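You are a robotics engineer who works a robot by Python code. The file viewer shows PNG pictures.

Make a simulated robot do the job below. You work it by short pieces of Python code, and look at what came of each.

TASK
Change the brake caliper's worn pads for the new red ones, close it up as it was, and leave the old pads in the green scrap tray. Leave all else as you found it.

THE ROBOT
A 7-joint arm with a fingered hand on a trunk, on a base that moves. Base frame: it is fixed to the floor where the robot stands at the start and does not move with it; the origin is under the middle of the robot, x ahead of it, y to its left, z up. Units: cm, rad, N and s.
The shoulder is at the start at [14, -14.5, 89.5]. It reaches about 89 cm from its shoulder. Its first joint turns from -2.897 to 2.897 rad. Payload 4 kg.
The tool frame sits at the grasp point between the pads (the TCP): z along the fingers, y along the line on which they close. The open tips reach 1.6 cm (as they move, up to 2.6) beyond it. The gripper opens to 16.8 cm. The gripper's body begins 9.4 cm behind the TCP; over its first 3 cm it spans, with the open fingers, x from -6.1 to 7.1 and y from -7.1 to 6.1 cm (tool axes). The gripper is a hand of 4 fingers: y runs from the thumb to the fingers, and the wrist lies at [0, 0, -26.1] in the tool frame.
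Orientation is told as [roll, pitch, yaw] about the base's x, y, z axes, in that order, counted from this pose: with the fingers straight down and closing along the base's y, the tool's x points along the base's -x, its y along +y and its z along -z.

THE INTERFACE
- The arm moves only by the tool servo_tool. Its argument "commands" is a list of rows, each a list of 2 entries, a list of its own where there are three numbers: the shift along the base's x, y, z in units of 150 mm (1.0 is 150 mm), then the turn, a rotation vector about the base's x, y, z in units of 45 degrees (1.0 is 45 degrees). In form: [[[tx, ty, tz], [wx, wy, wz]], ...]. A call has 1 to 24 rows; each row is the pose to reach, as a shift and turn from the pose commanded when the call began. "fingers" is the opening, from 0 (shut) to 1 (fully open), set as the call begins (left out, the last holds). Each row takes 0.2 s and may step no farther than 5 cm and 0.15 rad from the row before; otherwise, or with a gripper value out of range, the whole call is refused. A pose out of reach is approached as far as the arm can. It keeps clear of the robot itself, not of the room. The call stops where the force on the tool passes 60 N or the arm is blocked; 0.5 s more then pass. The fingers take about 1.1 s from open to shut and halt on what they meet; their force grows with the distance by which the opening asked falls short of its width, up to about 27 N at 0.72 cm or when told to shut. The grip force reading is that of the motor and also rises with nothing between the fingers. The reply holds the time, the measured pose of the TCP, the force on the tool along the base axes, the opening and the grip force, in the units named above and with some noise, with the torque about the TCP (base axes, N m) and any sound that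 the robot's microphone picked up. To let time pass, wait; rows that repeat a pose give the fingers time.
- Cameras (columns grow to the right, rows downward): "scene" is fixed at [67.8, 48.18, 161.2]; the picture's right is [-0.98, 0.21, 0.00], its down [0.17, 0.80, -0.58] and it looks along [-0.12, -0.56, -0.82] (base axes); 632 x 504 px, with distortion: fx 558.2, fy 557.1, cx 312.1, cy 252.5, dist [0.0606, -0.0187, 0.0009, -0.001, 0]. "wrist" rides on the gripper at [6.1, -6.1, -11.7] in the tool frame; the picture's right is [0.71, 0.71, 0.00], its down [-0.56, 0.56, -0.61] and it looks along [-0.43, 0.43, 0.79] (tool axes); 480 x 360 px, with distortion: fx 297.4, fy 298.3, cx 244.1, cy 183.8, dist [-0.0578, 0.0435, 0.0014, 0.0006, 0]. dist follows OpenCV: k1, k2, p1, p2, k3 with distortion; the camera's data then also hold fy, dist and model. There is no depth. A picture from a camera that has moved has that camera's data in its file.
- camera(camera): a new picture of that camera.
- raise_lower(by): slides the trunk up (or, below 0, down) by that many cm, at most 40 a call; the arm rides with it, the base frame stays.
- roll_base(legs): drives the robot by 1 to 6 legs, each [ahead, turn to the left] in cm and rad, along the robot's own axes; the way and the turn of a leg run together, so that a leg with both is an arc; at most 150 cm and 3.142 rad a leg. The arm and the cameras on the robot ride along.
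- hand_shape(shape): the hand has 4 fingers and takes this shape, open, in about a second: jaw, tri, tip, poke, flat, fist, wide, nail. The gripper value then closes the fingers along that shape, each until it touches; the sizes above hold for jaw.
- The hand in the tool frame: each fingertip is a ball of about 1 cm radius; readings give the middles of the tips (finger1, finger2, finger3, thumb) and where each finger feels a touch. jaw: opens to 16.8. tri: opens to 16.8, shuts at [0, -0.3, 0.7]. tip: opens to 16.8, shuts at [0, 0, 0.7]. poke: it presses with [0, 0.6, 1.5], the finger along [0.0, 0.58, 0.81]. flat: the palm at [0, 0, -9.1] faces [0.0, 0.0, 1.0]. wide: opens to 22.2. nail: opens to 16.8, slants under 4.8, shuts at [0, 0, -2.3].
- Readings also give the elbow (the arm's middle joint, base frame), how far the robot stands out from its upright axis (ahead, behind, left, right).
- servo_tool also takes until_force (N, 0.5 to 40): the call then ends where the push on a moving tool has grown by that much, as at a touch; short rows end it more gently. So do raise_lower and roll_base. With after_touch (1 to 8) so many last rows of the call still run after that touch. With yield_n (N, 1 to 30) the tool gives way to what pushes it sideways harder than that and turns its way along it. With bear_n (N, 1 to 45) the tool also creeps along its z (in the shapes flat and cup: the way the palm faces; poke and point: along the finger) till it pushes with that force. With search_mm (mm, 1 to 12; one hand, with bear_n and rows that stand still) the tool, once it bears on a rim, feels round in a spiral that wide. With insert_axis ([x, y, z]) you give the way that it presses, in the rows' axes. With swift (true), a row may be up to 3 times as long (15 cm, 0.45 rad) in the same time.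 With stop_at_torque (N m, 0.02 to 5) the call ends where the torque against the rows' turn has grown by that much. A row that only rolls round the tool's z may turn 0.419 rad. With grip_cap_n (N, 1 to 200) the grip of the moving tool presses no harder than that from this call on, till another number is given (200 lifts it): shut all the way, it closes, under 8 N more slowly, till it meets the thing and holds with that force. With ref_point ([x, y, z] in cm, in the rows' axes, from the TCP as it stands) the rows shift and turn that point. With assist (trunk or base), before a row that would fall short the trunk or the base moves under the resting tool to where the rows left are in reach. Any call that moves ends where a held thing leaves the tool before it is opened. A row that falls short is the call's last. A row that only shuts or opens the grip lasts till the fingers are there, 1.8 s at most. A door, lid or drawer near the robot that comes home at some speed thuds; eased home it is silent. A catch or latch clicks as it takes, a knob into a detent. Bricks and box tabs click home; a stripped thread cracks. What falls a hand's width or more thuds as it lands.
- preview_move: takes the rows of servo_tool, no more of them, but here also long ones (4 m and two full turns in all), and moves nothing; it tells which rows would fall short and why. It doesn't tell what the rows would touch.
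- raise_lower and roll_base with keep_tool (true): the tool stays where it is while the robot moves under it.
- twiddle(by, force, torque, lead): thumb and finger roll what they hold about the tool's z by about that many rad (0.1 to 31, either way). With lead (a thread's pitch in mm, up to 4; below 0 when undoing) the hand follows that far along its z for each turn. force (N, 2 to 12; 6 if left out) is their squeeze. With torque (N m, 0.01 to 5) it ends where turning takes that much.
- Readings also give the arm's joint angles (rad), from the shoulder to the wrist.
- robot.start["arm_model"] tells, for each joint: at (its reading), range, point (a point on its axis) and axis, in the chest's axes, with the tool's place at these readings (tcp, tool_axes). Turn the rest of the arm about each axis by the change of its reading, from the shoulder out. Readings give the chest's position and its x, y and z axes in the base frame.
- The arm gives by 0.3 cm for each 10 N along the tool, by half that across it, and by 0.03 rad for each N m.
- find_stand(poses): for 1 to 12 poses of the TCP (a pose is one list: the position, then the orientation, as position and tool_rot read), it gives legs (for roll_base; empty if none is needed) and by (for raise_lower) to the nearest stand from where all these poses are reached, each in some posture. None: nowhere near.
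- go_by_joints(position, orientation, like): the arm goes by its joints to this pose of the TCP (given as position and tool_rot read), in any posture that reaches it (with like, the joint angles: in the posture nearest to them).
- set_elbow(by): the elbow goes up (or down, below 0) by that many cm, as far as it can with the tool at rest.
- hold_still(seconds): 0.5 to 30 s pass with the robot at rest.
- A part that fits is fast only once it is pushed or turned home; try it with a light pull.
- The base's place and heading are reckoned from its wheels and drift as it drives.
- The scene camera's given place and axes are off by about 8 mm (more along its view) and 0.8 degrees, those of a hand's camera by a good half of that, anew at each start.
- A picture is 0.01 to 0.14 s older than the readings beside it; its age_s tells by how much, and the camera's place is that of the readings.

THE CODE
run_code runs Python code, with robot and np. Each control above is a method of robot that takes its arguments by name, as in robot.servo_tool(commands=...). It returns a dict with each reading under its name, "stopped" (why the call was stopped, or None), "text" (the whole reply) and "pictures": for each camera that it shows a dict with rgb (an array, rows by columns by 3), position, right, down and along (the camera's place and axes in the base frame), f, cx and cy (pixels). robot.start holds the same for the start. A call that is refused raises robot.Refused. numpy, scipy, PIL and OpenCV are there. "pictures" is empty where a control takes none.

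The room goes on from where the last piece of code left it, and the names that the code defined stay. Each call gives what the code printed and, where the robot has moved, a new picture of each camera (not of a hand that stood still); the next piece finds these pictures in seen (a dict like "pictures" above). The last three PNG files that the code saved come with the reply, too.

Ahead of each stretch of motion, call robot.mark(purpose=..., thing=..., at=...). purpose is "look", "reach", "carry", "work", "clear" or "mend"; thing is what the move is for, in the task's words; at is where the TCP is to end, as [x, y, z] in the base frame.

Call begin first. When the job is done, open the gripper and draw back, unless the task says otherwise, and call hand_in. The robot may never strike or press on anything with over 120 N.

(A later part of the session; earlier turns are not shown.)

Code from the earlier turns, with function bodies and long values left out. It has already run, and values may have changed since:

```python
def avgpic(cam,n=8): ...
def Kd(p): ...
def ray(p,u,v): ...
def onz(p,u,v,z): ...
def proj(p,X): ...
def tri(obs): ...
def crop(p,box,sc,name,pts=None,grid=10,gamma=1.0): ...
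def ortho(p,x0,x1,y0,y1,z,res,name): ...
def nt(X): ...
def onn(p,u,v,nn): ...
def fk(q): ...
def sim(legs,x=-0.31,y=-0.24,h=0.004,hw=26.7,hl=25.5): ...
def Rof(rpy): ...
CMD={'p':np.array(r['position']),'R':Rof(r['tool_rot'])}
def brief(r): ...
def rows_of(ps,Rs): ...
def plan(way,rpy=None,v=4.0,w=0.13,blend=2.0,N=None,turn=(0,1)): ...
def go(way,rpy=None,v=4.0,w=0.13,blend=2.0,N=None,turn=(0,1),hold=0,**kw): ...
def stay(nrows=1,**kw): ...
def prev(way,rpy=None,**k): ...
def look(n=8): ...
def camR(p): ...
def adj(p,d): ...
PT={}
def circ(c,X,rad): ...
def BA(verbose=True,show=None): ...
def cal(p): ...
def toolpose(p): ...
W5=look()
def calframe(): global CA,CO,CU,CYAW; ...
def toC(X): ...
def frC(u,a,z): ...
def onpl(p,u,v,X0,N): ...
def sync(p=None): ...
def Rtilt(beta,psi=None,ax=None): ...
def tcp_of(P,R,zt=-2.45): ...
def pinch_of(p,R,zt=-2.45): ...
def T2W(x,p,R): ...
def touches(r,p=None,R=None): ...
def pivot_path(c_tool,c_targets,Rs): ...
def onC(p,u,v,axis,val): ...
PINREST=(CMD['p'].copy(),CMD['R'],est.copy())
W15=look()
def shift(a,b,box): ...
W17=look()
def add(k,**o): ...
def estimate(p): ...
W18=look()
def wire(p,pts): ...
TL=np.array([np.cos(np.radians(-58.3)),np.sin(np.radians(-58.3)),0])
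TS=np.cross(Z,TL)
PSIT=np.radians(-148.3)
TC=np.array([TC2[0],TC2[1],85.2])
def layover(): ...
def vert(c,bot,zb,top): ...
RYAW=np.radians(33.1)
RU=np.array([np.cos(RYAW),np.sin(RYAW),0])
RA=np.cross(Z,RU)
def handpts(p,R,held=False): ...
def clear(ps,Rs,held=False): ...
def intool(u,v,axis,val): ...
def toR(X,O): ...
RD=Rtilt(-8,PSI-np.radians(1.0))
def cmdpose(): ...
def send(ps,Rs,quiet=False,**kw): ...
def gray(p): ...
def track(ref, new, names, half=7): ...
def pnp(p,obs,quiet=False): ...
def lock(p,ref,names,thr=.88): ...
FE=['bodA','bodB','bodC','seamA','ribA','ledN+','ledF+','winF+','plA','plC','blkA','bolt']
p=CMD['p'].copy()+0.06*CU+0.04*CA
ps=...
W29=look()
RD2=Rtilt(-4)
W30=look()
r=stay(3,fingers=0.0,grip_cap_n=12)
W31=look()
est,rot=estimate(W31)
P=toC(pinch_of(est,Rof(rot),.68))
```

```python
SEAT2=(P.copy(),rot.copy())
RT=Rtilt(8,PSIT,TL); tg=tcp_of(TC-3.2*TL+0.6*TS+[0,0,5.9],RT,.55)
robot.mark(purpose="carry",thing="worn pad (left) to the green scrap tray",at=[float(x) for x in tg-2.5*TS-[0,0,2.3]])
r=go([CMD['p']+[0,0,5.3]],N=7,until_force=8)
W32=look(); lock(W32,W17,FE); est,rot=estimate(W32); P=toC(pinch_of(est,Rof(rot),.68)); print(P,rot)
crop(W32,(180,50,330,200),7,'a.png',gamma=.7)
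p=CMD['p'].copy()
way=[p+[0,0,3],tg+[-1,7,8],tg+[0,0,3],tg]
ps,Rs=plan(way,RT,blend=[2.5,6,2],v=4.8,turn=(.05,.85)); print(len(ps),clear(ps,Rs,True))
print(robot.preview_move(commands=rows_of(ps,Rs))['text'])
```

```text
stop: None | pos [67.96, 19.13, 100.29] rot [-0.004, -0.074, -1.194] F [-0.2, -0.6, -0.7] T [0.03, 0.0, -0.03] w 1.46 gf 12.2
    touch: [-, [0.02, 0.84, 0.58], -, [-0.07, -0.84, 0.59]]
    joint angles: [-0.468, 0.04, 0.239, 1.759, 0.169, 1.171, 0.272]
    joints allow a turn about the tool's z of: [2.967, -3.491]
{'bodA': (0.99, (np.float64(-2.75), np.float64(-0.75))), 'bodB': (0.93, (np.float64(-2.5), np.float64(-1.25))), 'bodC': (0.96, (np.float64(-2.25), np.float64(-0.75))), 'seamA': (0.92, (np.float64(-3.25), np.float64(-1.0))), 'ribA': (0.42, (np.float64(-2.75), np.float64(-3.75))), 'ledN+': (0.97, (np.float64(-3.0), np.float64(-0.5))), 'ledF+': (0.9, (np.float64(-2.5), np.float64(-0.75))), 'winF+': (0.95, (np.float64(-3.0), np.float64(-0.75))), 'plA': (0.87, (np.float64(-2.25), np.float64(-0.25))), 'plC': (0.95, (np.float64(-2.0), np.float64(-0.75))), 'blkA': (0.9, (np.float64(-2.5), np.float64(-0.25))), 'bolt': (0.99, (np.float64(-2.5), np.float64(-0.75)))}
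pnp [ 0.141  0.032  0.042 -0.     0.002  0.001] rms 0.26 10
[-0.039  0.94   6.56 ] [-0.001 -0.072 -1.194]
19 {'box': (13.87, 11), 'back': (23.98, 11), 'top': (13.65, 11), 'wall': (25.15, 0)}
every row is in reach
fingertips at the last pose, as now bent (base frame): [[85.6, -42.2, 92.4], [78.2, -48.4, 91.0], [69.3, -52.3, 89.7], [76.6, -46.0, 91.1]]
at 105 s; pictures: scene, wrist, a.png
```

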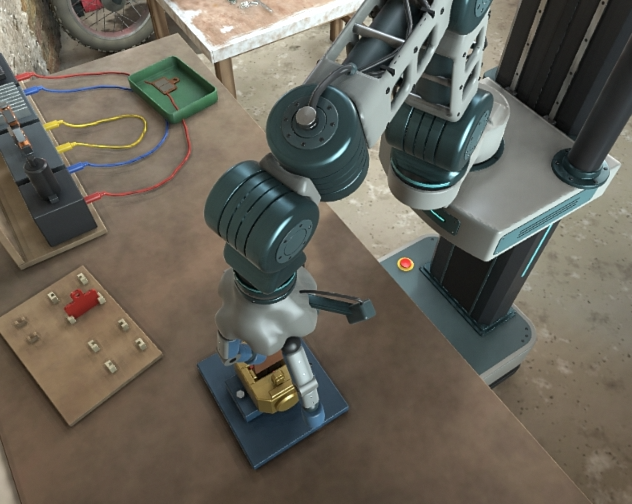

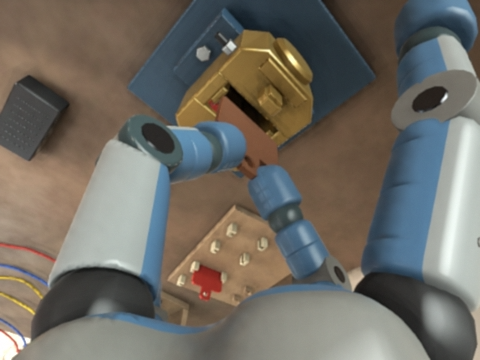

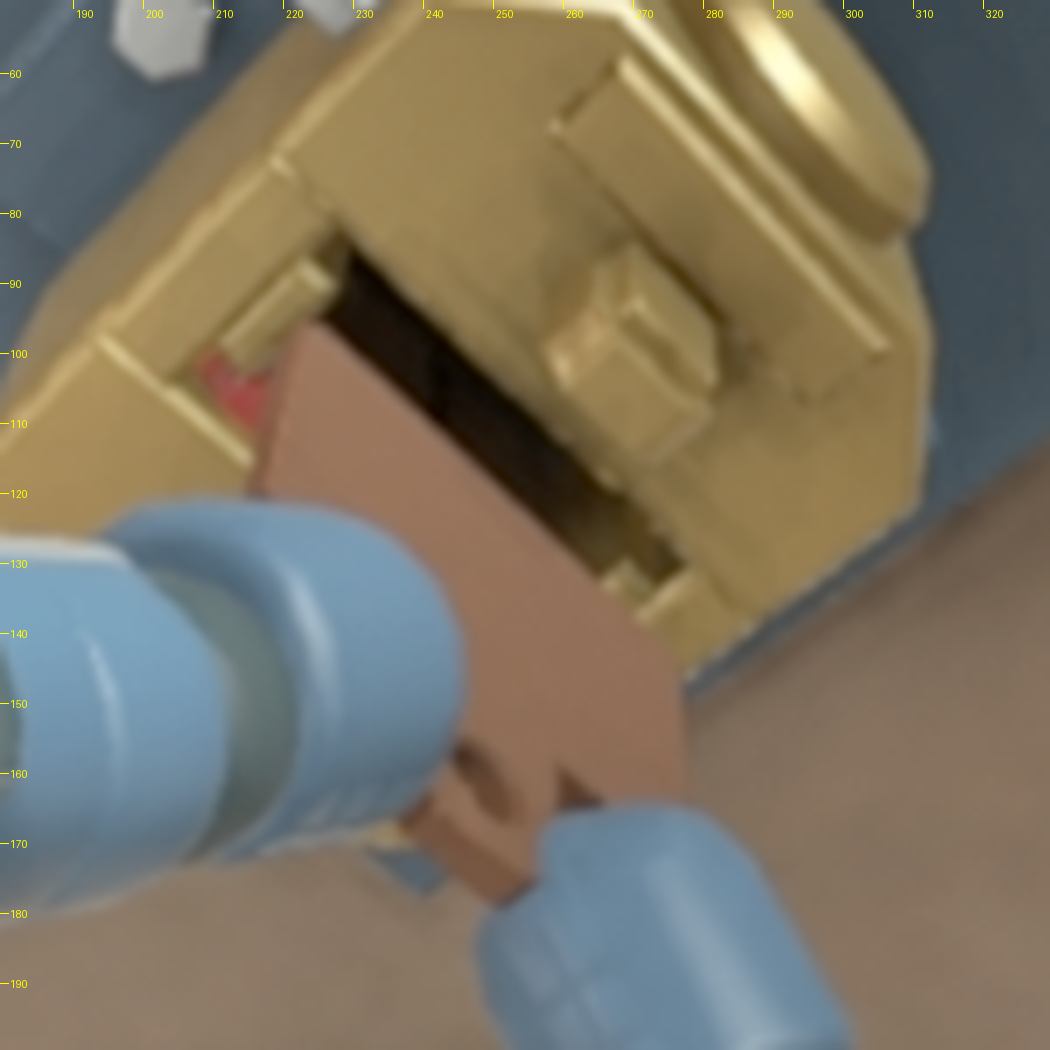

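```python
r=send(ps,Rs,quiet=True); print(r['stopped'],r['position'])
r=go([CMD['p']+[0,0,-1.7]],N=5,until_force=2.5)
```

```text
None [77.37, -47.41, 91.6]
stop: stopped in row 5: the force on the tool changed by as much as was asked; the commanded pose now lies on the row's line, as far along as the tool got | pos [77.48, -47.35, 90.56] rot [0.0, 0.143, -2.586] F [0.3, 0.4, -0.3] T [-0.01, 0.02, 0.01] w 1.32 gf 12.0
    touch: [-, [0.01, 0.71, 0.5], -, [-0.04, -0.93, 0.65]]
    joint angles: [0.611, 0.586, 0.494, 1.763, -0.211, 0.846, 0.358]
    joints allow a turn about the tool's z of: [2.618, -3.491]
    stopped in row 5: the force on the tool changed by as much as was asked; the commanded pose now lies on the row's line, as far along as the tool got
at 111 s; pictures: scene, wrist
```

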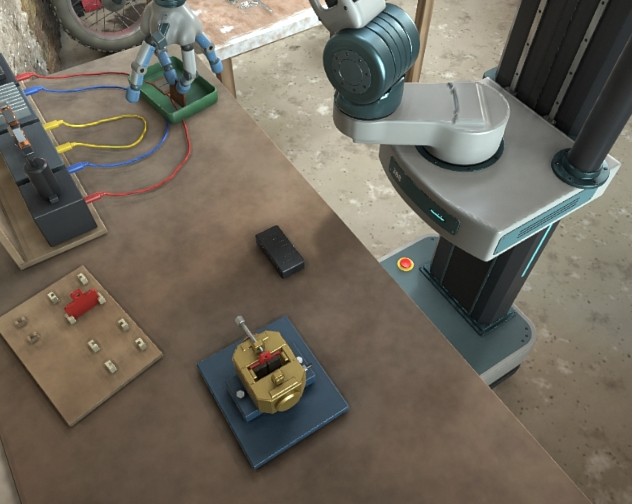

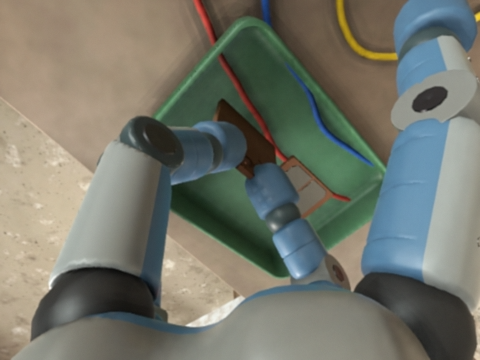

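```python
r=layover()
robot.mark(purpose="clear",thing="worn pad (left)",at=[float(x) for x in CMD['p']+[0,0,8]])
r=stay(1,fingers=0.16,quiet=True)
RR=Rtilt(-4,RYAW-np.pi/2,RU)
e1=PT['hole1']-0.17*RA
tg=tcp_of(e1+[0,0,2.4],RR,.68)
p=CMD['p'].copy()
way=[p+[0,0,8],[75.5,-18,98],[85,2,97],tg+[0,0,2.2],tg]
ps,Rs=plan(way,RR,blend=[5,12,6,1.8],v=4.8,turn=(.08,.72)); print(len(ps),clear(ps,Rs))
print(robot.preview_move(commands=rows_of(ps,Rs))['text'])
print([toC(T2W([12.4,0,-1.3],p_,R_)).round(1) for p_,R_ in zip(ps,Rs)][10:])
```

```text
stop: None | pos [75.36, -48.41, 89.49] rot [0.0, 0.144, -2.586] F [0.4, 0.0, 0.5] T [0.0, -0.06, 0.0] w 1.39 gf 12.2
    touch: [-, [-0.03, 0.68, 0.46], -, [0.02, -0.86, 0.58]]
    joint angles: [0.635, 0.613, 0.496, 1.81, -0.204, 0.806, 0.295]
    joints allow a turn about the tool's z of: [2.618, -3.491]
23 {'box': (2.37, 22), 'back': (1.9, 22), 'top': (4.06, 20), 'wall': (7.52, 22)}
every row is in reach
fingertips at the last pose, as now bent (base frame): [[87.6, 10.8, 93.6], [96.2, 1.7, 92.8], [101.0, -9.6, 95.5], [92.4, -0.7, 92.7]]
[array([ -2.9, -29.1,   6.1]), array([ -2.6, -25.6,   5.8]), array([ -2.1, -22.5,   5.6]), array([ -1.5, -19.7,   5.3]), array([ -0.6, -17.2,   5. ]), array([  0.5, -15.1,   4.7]), array([  3. , -12.8,   4.5]), array([  5.8, -10.9,   4.3]), array([  9.2, -10.6,   3.8]), array([ 12.2, -12.1,   3.3]), array([ 14.6, -13.5,   2.6]), array([ 15.2, -13.8,   1.1]), array([ 15.2, -13.8,   0.5])]
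at 114 s; pictures: scene, wrist
```

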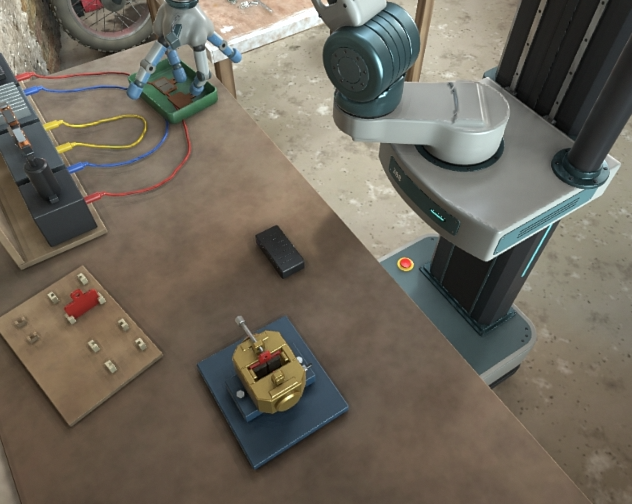

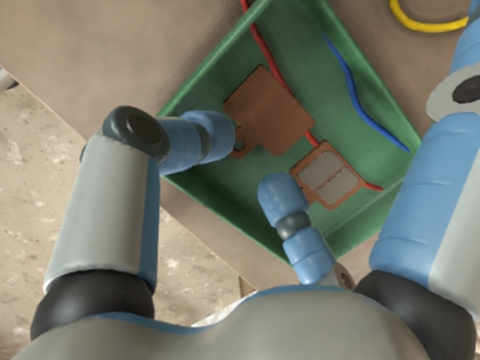

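```python
robot.mark(purpose="reach",thing="new red pad (near one in the rack)",at=[float(x) for x in tcp_of(e1+[0,0,.35],RR,.68)])
r=send(ps+[ps[-1]],Rs+[Rs[-1]])
W33=look(); est,rot=sync(W33); d=pinch_of(est,Rof(rot),.68)-e1; print(d@RU,d@RA,d[2],rot)
crop(W33,(190,60,330,200),8,'a.png',gamma=.8,pts=proj(cal(W33),[PT['hole1'],PT['post1']]))
```

```text
stop: None | pos [94.34, 0.53, 93.3] rot [-0.005, -0.072, -0.994] F [0.1, -0.6, 0.5] T [-0.01, -0.01, 0.0] w 2.69 gf 0.1
    joint angles: [0.035, 0.03, 0.834, 1.07, 0.204, 1.216, -0.454]
    joints allow a turn about the tool's z of: [4.363, -2.618]
-0.07447998465062378 0.0627954591536418 2.4736281585978617 [-0.005 -0.072 -0.996]
at 119 s; pictures: scene, wrist, a.png
```

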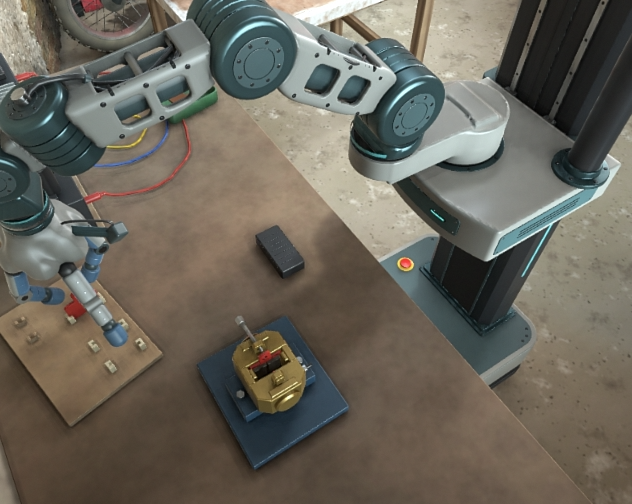

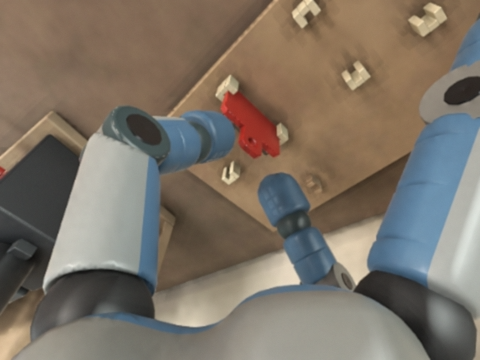

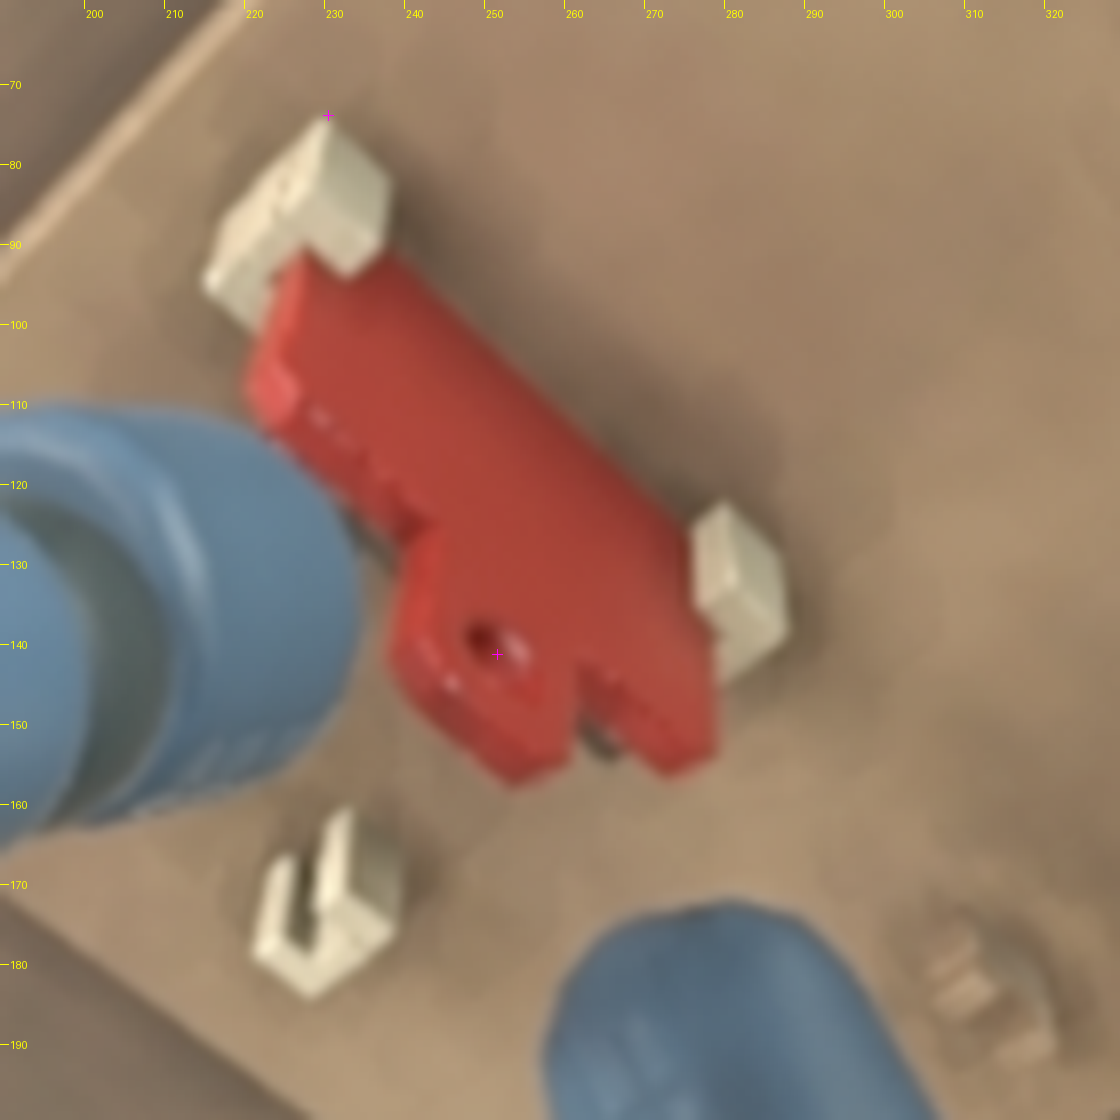

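```python
r=go([CMD['p']+[0,0,-2.1]+0.05*RU-0.04*RA],Rof([0,-0.070,-0.997]),N=4,until_force=4,fingers=0.14,quiet=True); print(r['stopped'])
W34=look(); est,rot=sync(W34); d=pinch_of(est,Rof(rot),.68)-e1; print(d@RU,d@RA,d[2],rot)
crop(W34,(190,80,330,220),8,'a.png',gamma=.8,pts=[(251,162)])
```

```text
None
-0.006300854252013539 0.015245421518655787 0.2469132299064114 [-0.006 -0.071 -0.995]
at 120 s; pictures: scene, wrist, a.png
```

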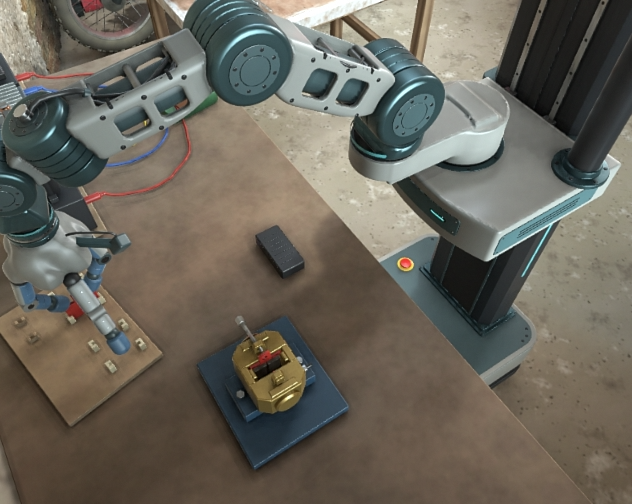

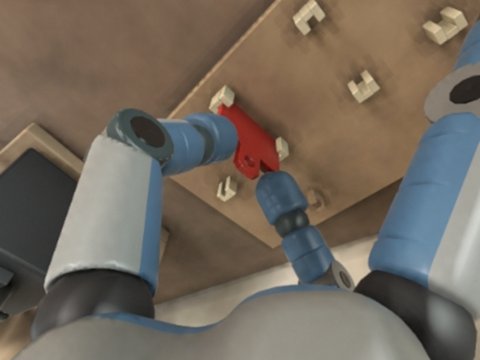

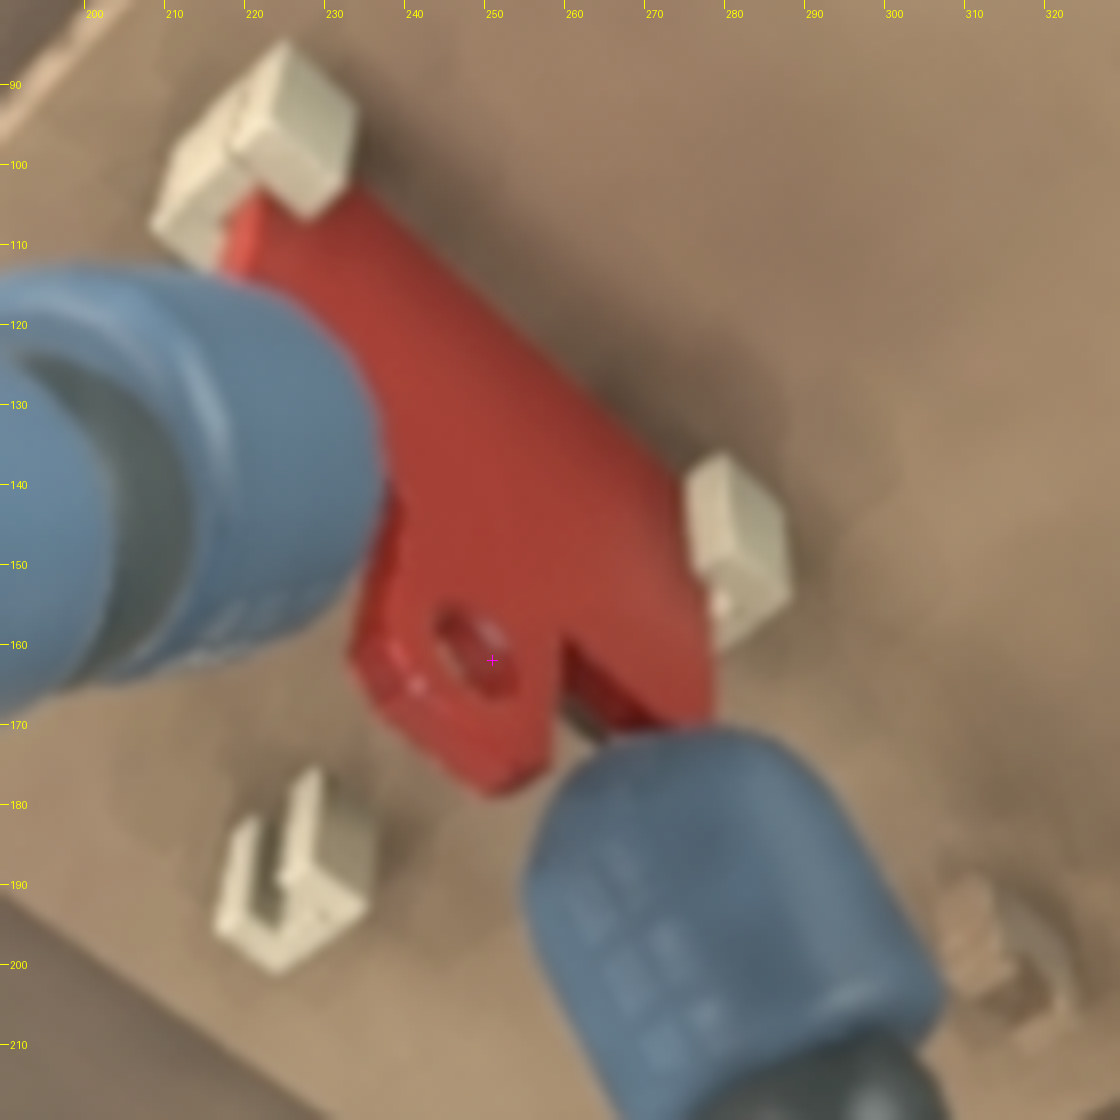

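```python
r=go([CMD['p']-0.06*RU-0.04*RA],N=1,hold=3,fingers=0.0,grip_cap_n=16)
W35=look()
crop(W35,(190,80,330,220),8,'a.png',gamma=.8,pts=[(251,162)])
RD2=Rtilt(-4); tg=tcp_of(frC(0,0.9,6.6),RD2,.68); p=CMD['p'].copy()
way=[p+[0,0,5],tg+9*CU+[0,0,1.5],tg]
ps,Rs=plan(way,RD2,blend=[2,5],v=3.5,turn=(.25,.9)); print(len(ps),clear(ps,Rs,True))
print(robot.preview_move(commands=rows_of(ps,Rs))['text'])
print([toC(pinch_of(p_,R_,5.3)).round(1) for p_,R_ in zip(ps,Rs)])
```

```text
stop: None | pos [94.32, 0.59, 91.1] rot [-0.003, -0.072, -0.994] F [-0.6, -0.4, 0.3] T [0.02, -0.02, -0.03] w 1.48 gf 16.2
    mean force: [0.38, 0.2, -0.2]
    touch: [-, [-0.02, 0.79, 0.66], -, [0.04, -0.86, 0.51]]
    joint angles: [0.035, 0.035, 0.859, 1.101, 0.176, 1.161, -0.429]
    joints allow a turn about the tool's z of: [4.363, -2.618]
15 {'box': (3.58, 0), 'back': (3.76, 1), 'top': (5.78, 1), 'wall': (7.5, 0)}
every row is in reach
fingertips at the last pose, as now bent (base frame): [[64.3, 28.4, 99.4], [69.4, 19.7, 99.9], [71.6, 9.9, 100.9], [66.7, 18.6, 100.0]]
[array([ 17.8, -26.5,  -6.7]), array([ 17.8, -26.5,  -5. ]), array([ 17.5, -25.7,  -2.4]), array([ 16.5, -22.6,  -1.5]), array([ 15.5, -19.4,  -0.8]), array([ 14.5, -16.2,  -0.1]), array([ 13.4, -13. ,   0.6]), array([12.4, -9.8,  1.3]), array([11.3, -6.6,  2. ]), array([10.3, -3.4,  2.6]), array([ 8.3, -0.7,  3. ]), array([5.1, 0.5, 2.8]), array([2.3, 0.6, 2.4]), array([0.6, 0.6, 2.1]), array([0. , 0.6, 2. ])]
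at 122 s; pictures: scene, wrist, a.png
```

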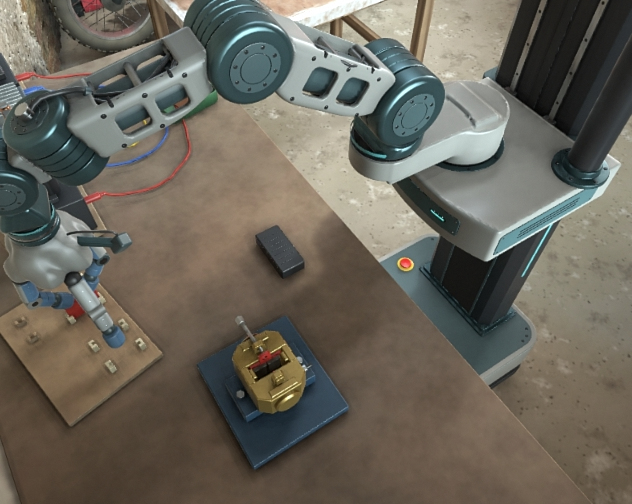

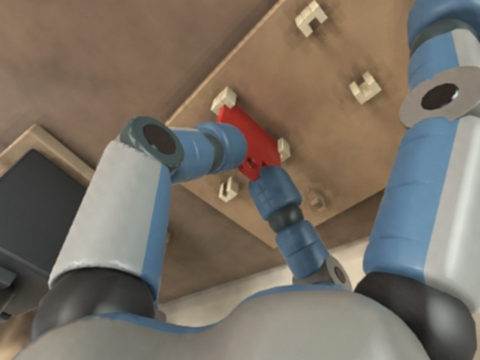

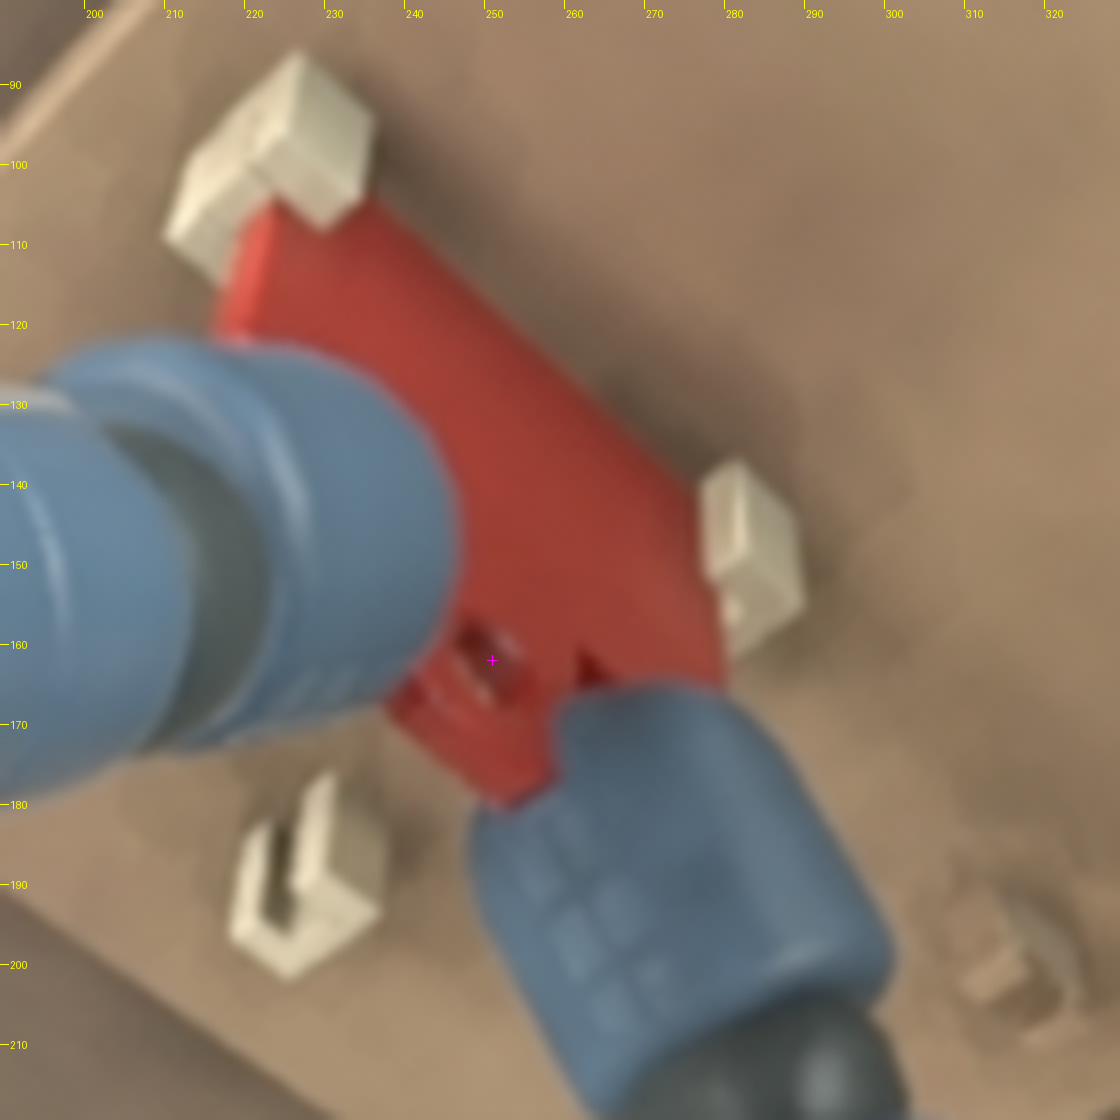

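```python
robot.mark(purpose="carry",thing="new red pad into the caliper's left slot",at=[float(x) for x in tcp_of(frC(0,0.95,1.2),RD2,.68)])
way=[p+[0,0,5.8],tg+9*CU+[0,0,1.5],tg]
ps,Rs=plan(way,RD2,blend=[2,5],v=3.2,turn=(.25,.9))
print(robot.preview_move(commands=rows_of(ps,Rs))['text'][:40])
r=send(ps+[ps[-1]],Rs+[Rs[-1]])
FE2=['bodA','bodB','bodC','seamA','ledN+','ledF+','winF+','plA','plC','blkA','bolt']
W36=look(); lock(W36,W32,FE2); est,rot=estimate(W36); P=toC(pinch_of(est,Rof(rot),.68)); print(P,rot)
crop(W36,(180,50,330,200),7,'a.png',gamma=.7)
```

```text
every row is in reach
fingertips at the 
stop: None | pos [67.99, 19.26, 100.52] rot [-0.004, -0.077, -1.197] F [-0.2, 0.5, -0.3] T [-0.02, 0.0, -0.02] w 1.48 gf 15.8
    touch: [-, [0.04, 0.85, 0.6], -, [-0.04, -0.84, 0.49]]
    joint angles: [-0.375, -0.096, 0.237, 1.759, 0.173, 1.178, 0.316]
    joints allow a turn about the tool's z of: [2.967, -3.491]
{'bodA': (0.98, (np.float64(-0.5), np.float64(1.0))), 'bodB': (0.99, (np.float64(-0.25), np.float64(1.25))), 'bodC': (0.98, (np.float64(-0.25), np.float64(1.5))), 'seamA': (0.97, (np.float64(-0.25), np.float64(1.75))), 'ledN+': (0.98, (np.float64(-0.25), np.float64(1.25))), 'ledF+': (0.92, (np.float64(0.5), np.float64(1.0))), 'winF+': (0.96, (np.float64(0.0), np.float64(1.25))), 'plA': (0.97, (np.float64(-0.5), np.float64(0.5))), 'plC': (0.97, (np.float64(0.0), np.float64(1.0))), 'blkA': (0.89, (np.float64(-0.75), np.float64(1.0))), 'bolt': (0.99, (np.float64(-0.5), np.float64(1.0)))}
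pnp [-0.    -0.091  0.042  0.     0.001 -0.   ] rms 0.25 11
[-0.099  0.979  6.665] [-0.005 -0.073 -1.195]
at 126 s; pictures: scene, wrist, a.png
```

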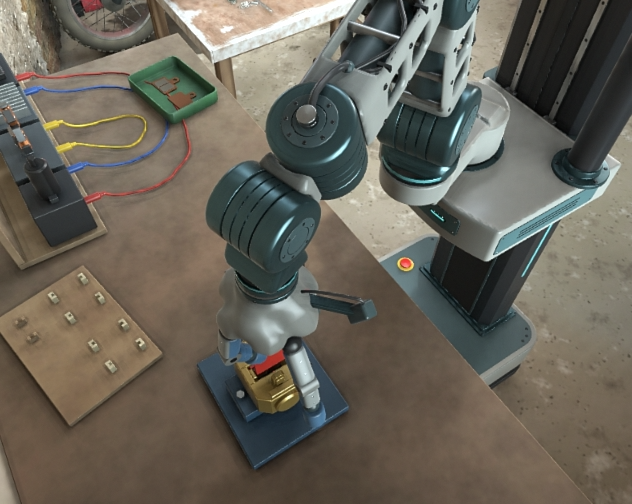

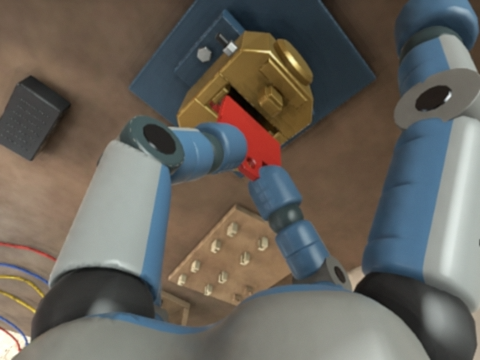

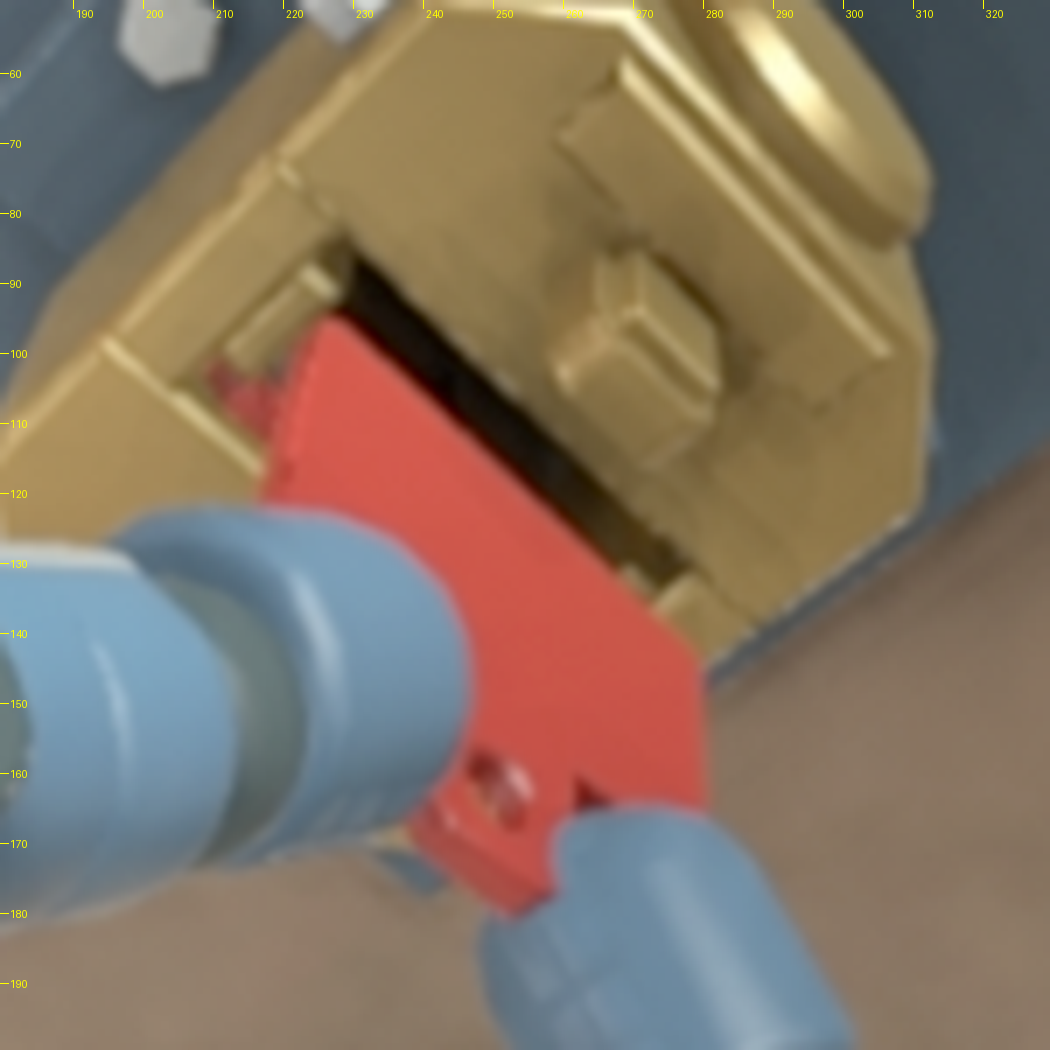

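```python
zb=P[2]-4.53
print('new',[onC(W36,*q,2,zb) for q in[(227.5,94.3),(250,115.3),(277.5,141.3)]],onC(W36,279.7,146,2,zb+.25),onC(W36,225.5,95,2,zb+.25))
est0,rot0=estimate(W32); z0=toC(pinch_of(est0,Rof(rot0),.68))[2]-4.53
print('old',[onC(W32,*q,2,z0) for q in[(225,95.5),(250,118.3),(275,142.5)]],onC(W32,277,147,2,z0+.25))
print('slot',[onC(W36,*q,2,0) for q in[(228.5,81.5),(240,92),(278.5,130.5)]],[onC(W36,*q,2,-.17) for q in[(224.3,87.3),(228.5,91),(269.5,130),(273,133.3)]])
```

```text
new [array([-2.528,  1.375,  2.135]), array([-0.574,  1.383,  2.135]), array([2.082, 1.383, 2.135])] [2.336 1.348 2.385] [-2.64   1.356  2.385]
old [array([-2.502,  1.174,  2.03 ]), array([-0.34 ,  1.198,  2.03 ]), array([2.127, 1.157, 2.03 ])] [2.36  1.123 2.28 ]
slot [array([-2.588,  1.225,  0.   ]), array([-1.542,  1.255,  0.   ]), array([2.509, 1.194, 0.   ])] [array([-2.473,  0.659, -0.17 ]), array([-2.093,  0.673, -0.17 ]), array([ 2.104,  0.671, -0.17 ]), array([ 2.493,  0.673, -0.17 ])]
at 126 s; pictures: none, as the robot has not moved
```

```python
CMD['p']=est.copy()
tg=tcp_of(frC(0.01,0.74,4.9),CMD['R'],.68)
r=go([tg],N=4,until_force=3)
W37=look(); lock(W37,W36,FE2); est,rot=estimate(W37); P=toC(pinch_of(est,Rof(rot),.68)); print(P,rot); zb=P[2]-4.53
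print('new',[onC(W37,*q,2,zb) for q in[(227.5,94.3),(250,115.3),(277.5,141.3)]],onC(W37,279.7,146,2,zb+.25),onC(W37,225.5,95,2,zb+.25))
crop(W37,(200,70,310,170),9,'a.png',gamma=.7,pts=[(227.5,94.3),(250,115.3),(277.5,141.3)])
```

```text
stop: None | pos [68.14, 18.95, 98.85] rot [-0.005, -0.077, -1.195] F [-0.3, 0.2, -0.7] T [0.0, 0.04, 0.0] w 1.48 gf 15.9
    touch: [-, [0.02, 0.78, 0.56], -, [0.07, -0.8, 0.51]]
    joint angles: [-0.368, -0.091, 0.258, 1.789, 0.154, 1.129, 0.325]
    joints allow a turn about the tool's z of: [2.967, -3.491]
{'bodA': (0.81, (np.float64(0.75), np.float64(-4.0))), 'bodB': (0.97, (np.float64(0.5), np.float64(-2.25))), 'bodC': (0.97, (np.float64(0.25), np.float64(-1.75))), 'seamA': (0.97, (np.float64(0.75), np.float64(-1.5))), 'ledN+': (0.79, (np.float64(0.0), np.float64(-2.25))), 'ledF+': (0.89, (np.float64(2.75), np.float64(-2.0))), 'winF+': (0.87, (np.float64(2.0), np.float64(-1.5))), 'plA': (0.95, (np.float64(0.25), np.float64(-1.0))), 'plC': (0.97, (np.float64(0.25), np.float64(-1.25))), 'blkA': (0.92, (np.float64(0.0), np.float64(-1.0))), 'bolt': (0.99, (np.float64(0.0), np.float64(-1.5)))}
pnp [-0.036  0.098  0.007 -0.     0.     0.001] rms 0.62 8
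[0.042 0.72  5.137] [-0.006 -0.075 -1.194]
new [array([-2.388,  1.105,  0.607]), array([-0.435,  1.115,  0.607]), array([2.221, 1.116, 0.607])] [2.475 1.082 0.857] [-2.501  1.086  0.857]
at 127 s; pictures: scene, wrist, a.png
```

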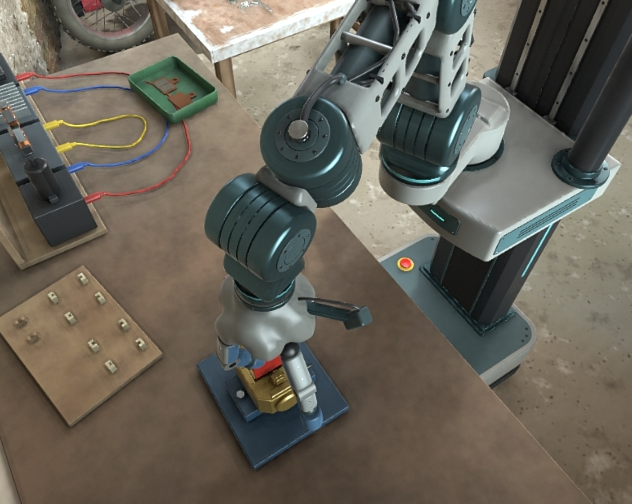

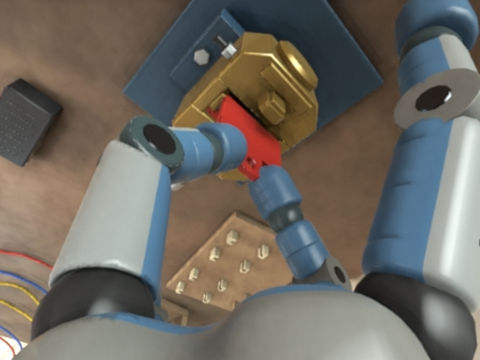

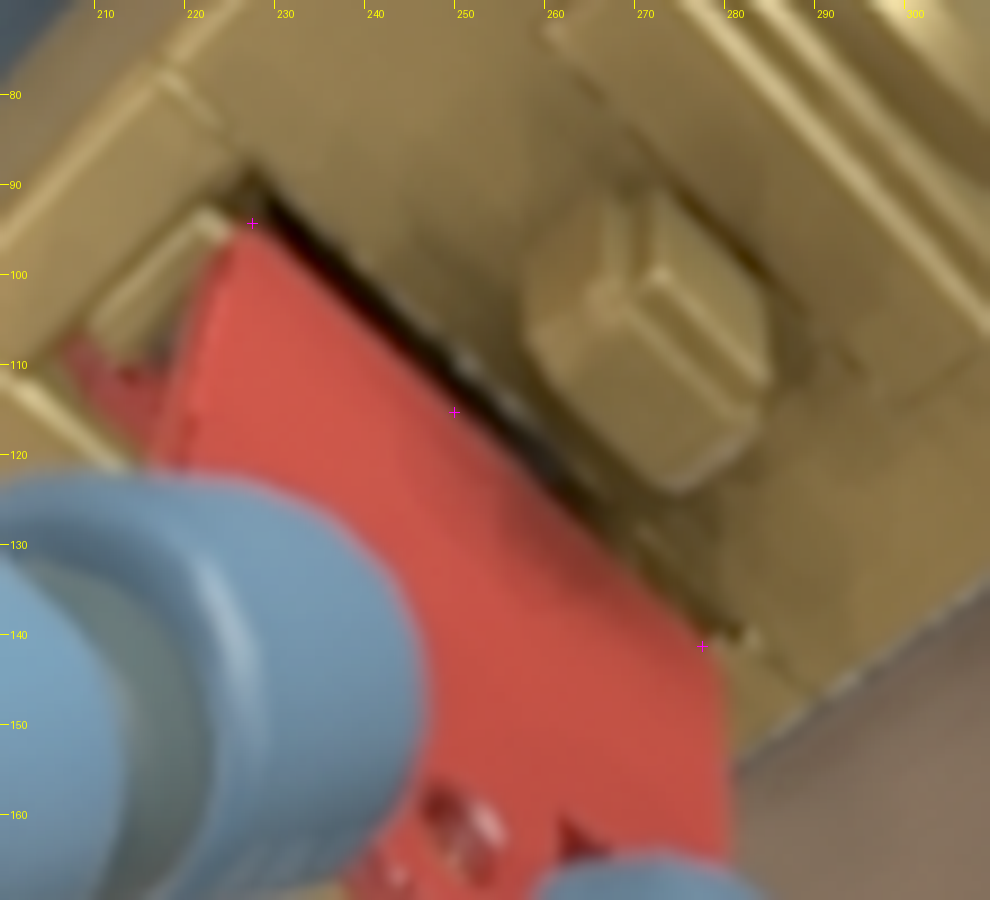

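```python
p=CMD['p'].copy()
ps=[p+[0,0,-d]+s_*CA for d,s_ in[(0.2,0),(.55,0),(.95,0),(1.4,.02),(1.9,.06),(2.4,.1),(2.9,.14),(3.3,.17),(3.6,.18),(3.85,.18)]]
r=send(ps,[CMD['R']]*len(ps),until_force=3)
W38=look(); lock(W38,W31,['bodB','bodC','plA','plC','blkA','bolt','blkB']); est,rot=estimate(W38); P=toC(pinch_of(est,Rof(rot),.68)); print(P,rot,touches(r))
crop(W38,(170,80,330,230),7,'a.png',gamma=.7)
```

```text
stop: None | pos [68.03, 19.1, 95.04] rot [-0.005, -0.077, -1.195] F [-1.0, -0.2, -1.0] T [0.0, 0.0, -0.02] w 1.48 gf 15.7
    touch: [-, [-0.11, 0.82, 0.67], -, [-0.02, -0.82, 0.52]]
    joint angles: [-0.372, -0.087, 0.318, 1.852, 0.124, 1.009, 0.358]
    joints allow a turn about the tool's z of: [2.793, -3.491]
{'bodB': (0.98, (np.float64(2.75), np.float64(0.75))), 'bodC': (0.95, (np.float64(2.75), np.float64(0.25))), 'plA': (0.97, (np.float64(1.5), np.float64(0.75))), 'plC': (0.75, (np.float64(-1.0), np.float64(-3.75))), 'blkA': (0.91, (np.float64(2.0), np.float64(1.0))), 'bolt': (0.99, (np.float64(2.5), np.float64(0.75))), 'blkB': (0.97, (np.float64(2.5), np.float64(0.75)))}
pnp [-0.128 -0.021  0.01   0.001 -0.001  0.001] rms 0.19 6
[0.    0.88  1.199] [-0.006 -0.075 -1.194] [None, array([0.82, 0.77, 1.21]), None, array([-0.82,  0.87,  1.37])]
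at 130 s; pictures: scene, wrist, a.png
```

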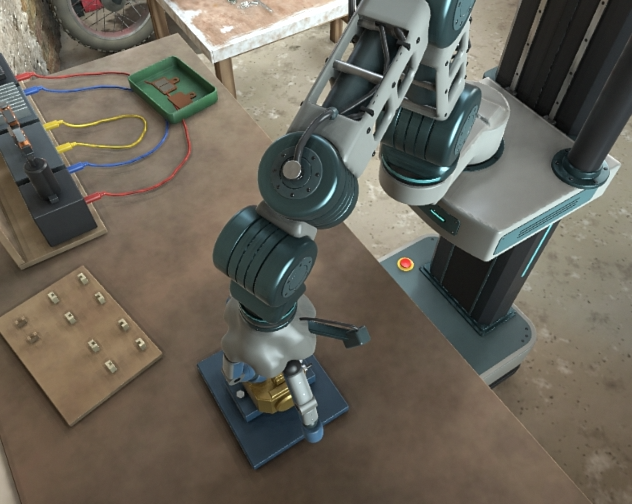

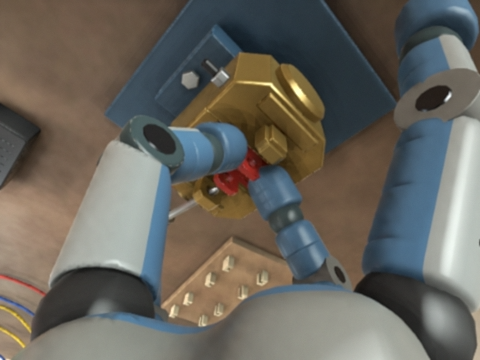

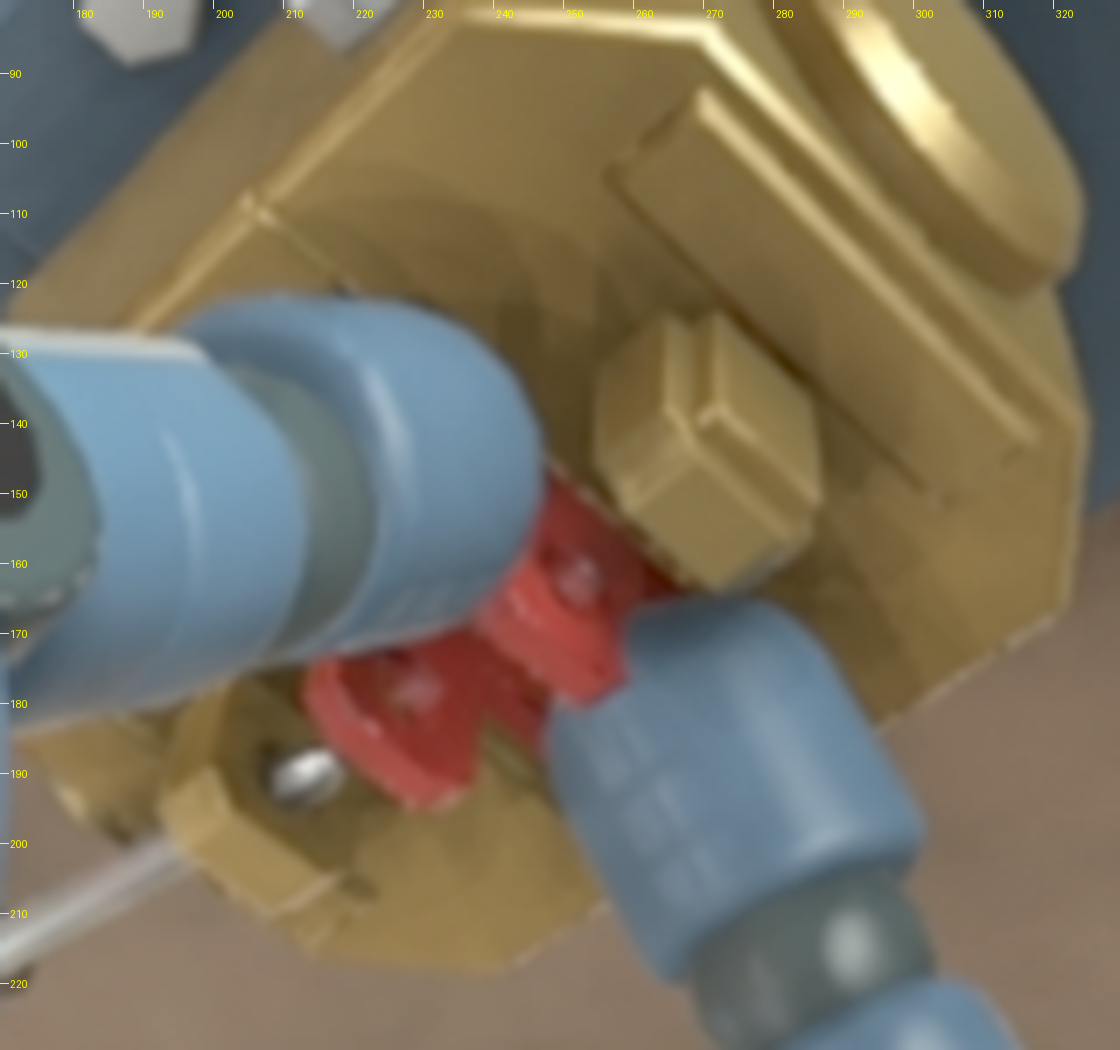

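```python
CMD['p']=est.copy(); CMD['R']=Rof(rot)
robot.mark(purpose="clear",thing="new red pad (left)",at=[float(x) for x in tcp_of(frC(0,-1,6),RD2,.68)])
r=go([CMD['p']+[0,0,.1]],N=1,fingers=0.15,quiet=True)
r=go([tcp_of(frC(0,0.9,4),RD2,.68),tcp_of(frC(0,-1.5,6),Rtilt(4),.68)],Rtilt(4),N=5,blend=1.5,turn=(.3,1),quiet=True)
robot.mark(purpose="reach",thing="pad pin of the brake caliper",at=[float(x) for x in PINREST[2]])
r=robot.hand_shape(shape='nail'); LAST=r
W39=look(); lock(W39,W5,FE2+['bodD','ribA'])
crop(W39,(170,20,370,200),6,'a.png',gamma=.7)
est15,rot15=estimate(W15); print(toC(pinch_of(est15,Rof(rot15),-1.58)),rot15)
```

```text
{'bodA': (0.98, (np.float64(-1.25), np.float64(0.25))), 'bodC': (0.98, (np.float64(-1.25), np.float64(-1.5))), 'seamA': (0.91, (np.float64(-0.75), np.float64(-0.25))), 'ledN+': (0.96, (np.float64(-1.5), np.float64(-0.75))), 'ledF+': (0.95, (np.float64(-1.0), np.float64(-0.75))), 'winF+': (0.95, (np.float64(-1.25), np.float64(-1.25))), 'plA': (0.86, (np.float64(-0.75), np.float64(-0.5))), 'plC': (0.85, (np.float64(-1.25), np.float64(-0.75))), 'blkA': (0.96, (np.float64(-1.0), np.float64(-0.75))), 'bolt': (0.95, (np.float64(-1.25), np.float64(-0.5))), 'bodD': (0.98, (np.float64(-1.5), np.float64(-0.75))), 'ribA': (0.97, (np.float64(-1.0), np.float64(-0.5)))}
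pnp [ 0.048  0.027 -0.023 -0.001  0.001  0.003] rms 0.32 10
[ 0.09  -8.05  -0.135] [ 0.001  0.452 -1.2  ]
at 133 s; pictures: scene, wrist, a.png
```

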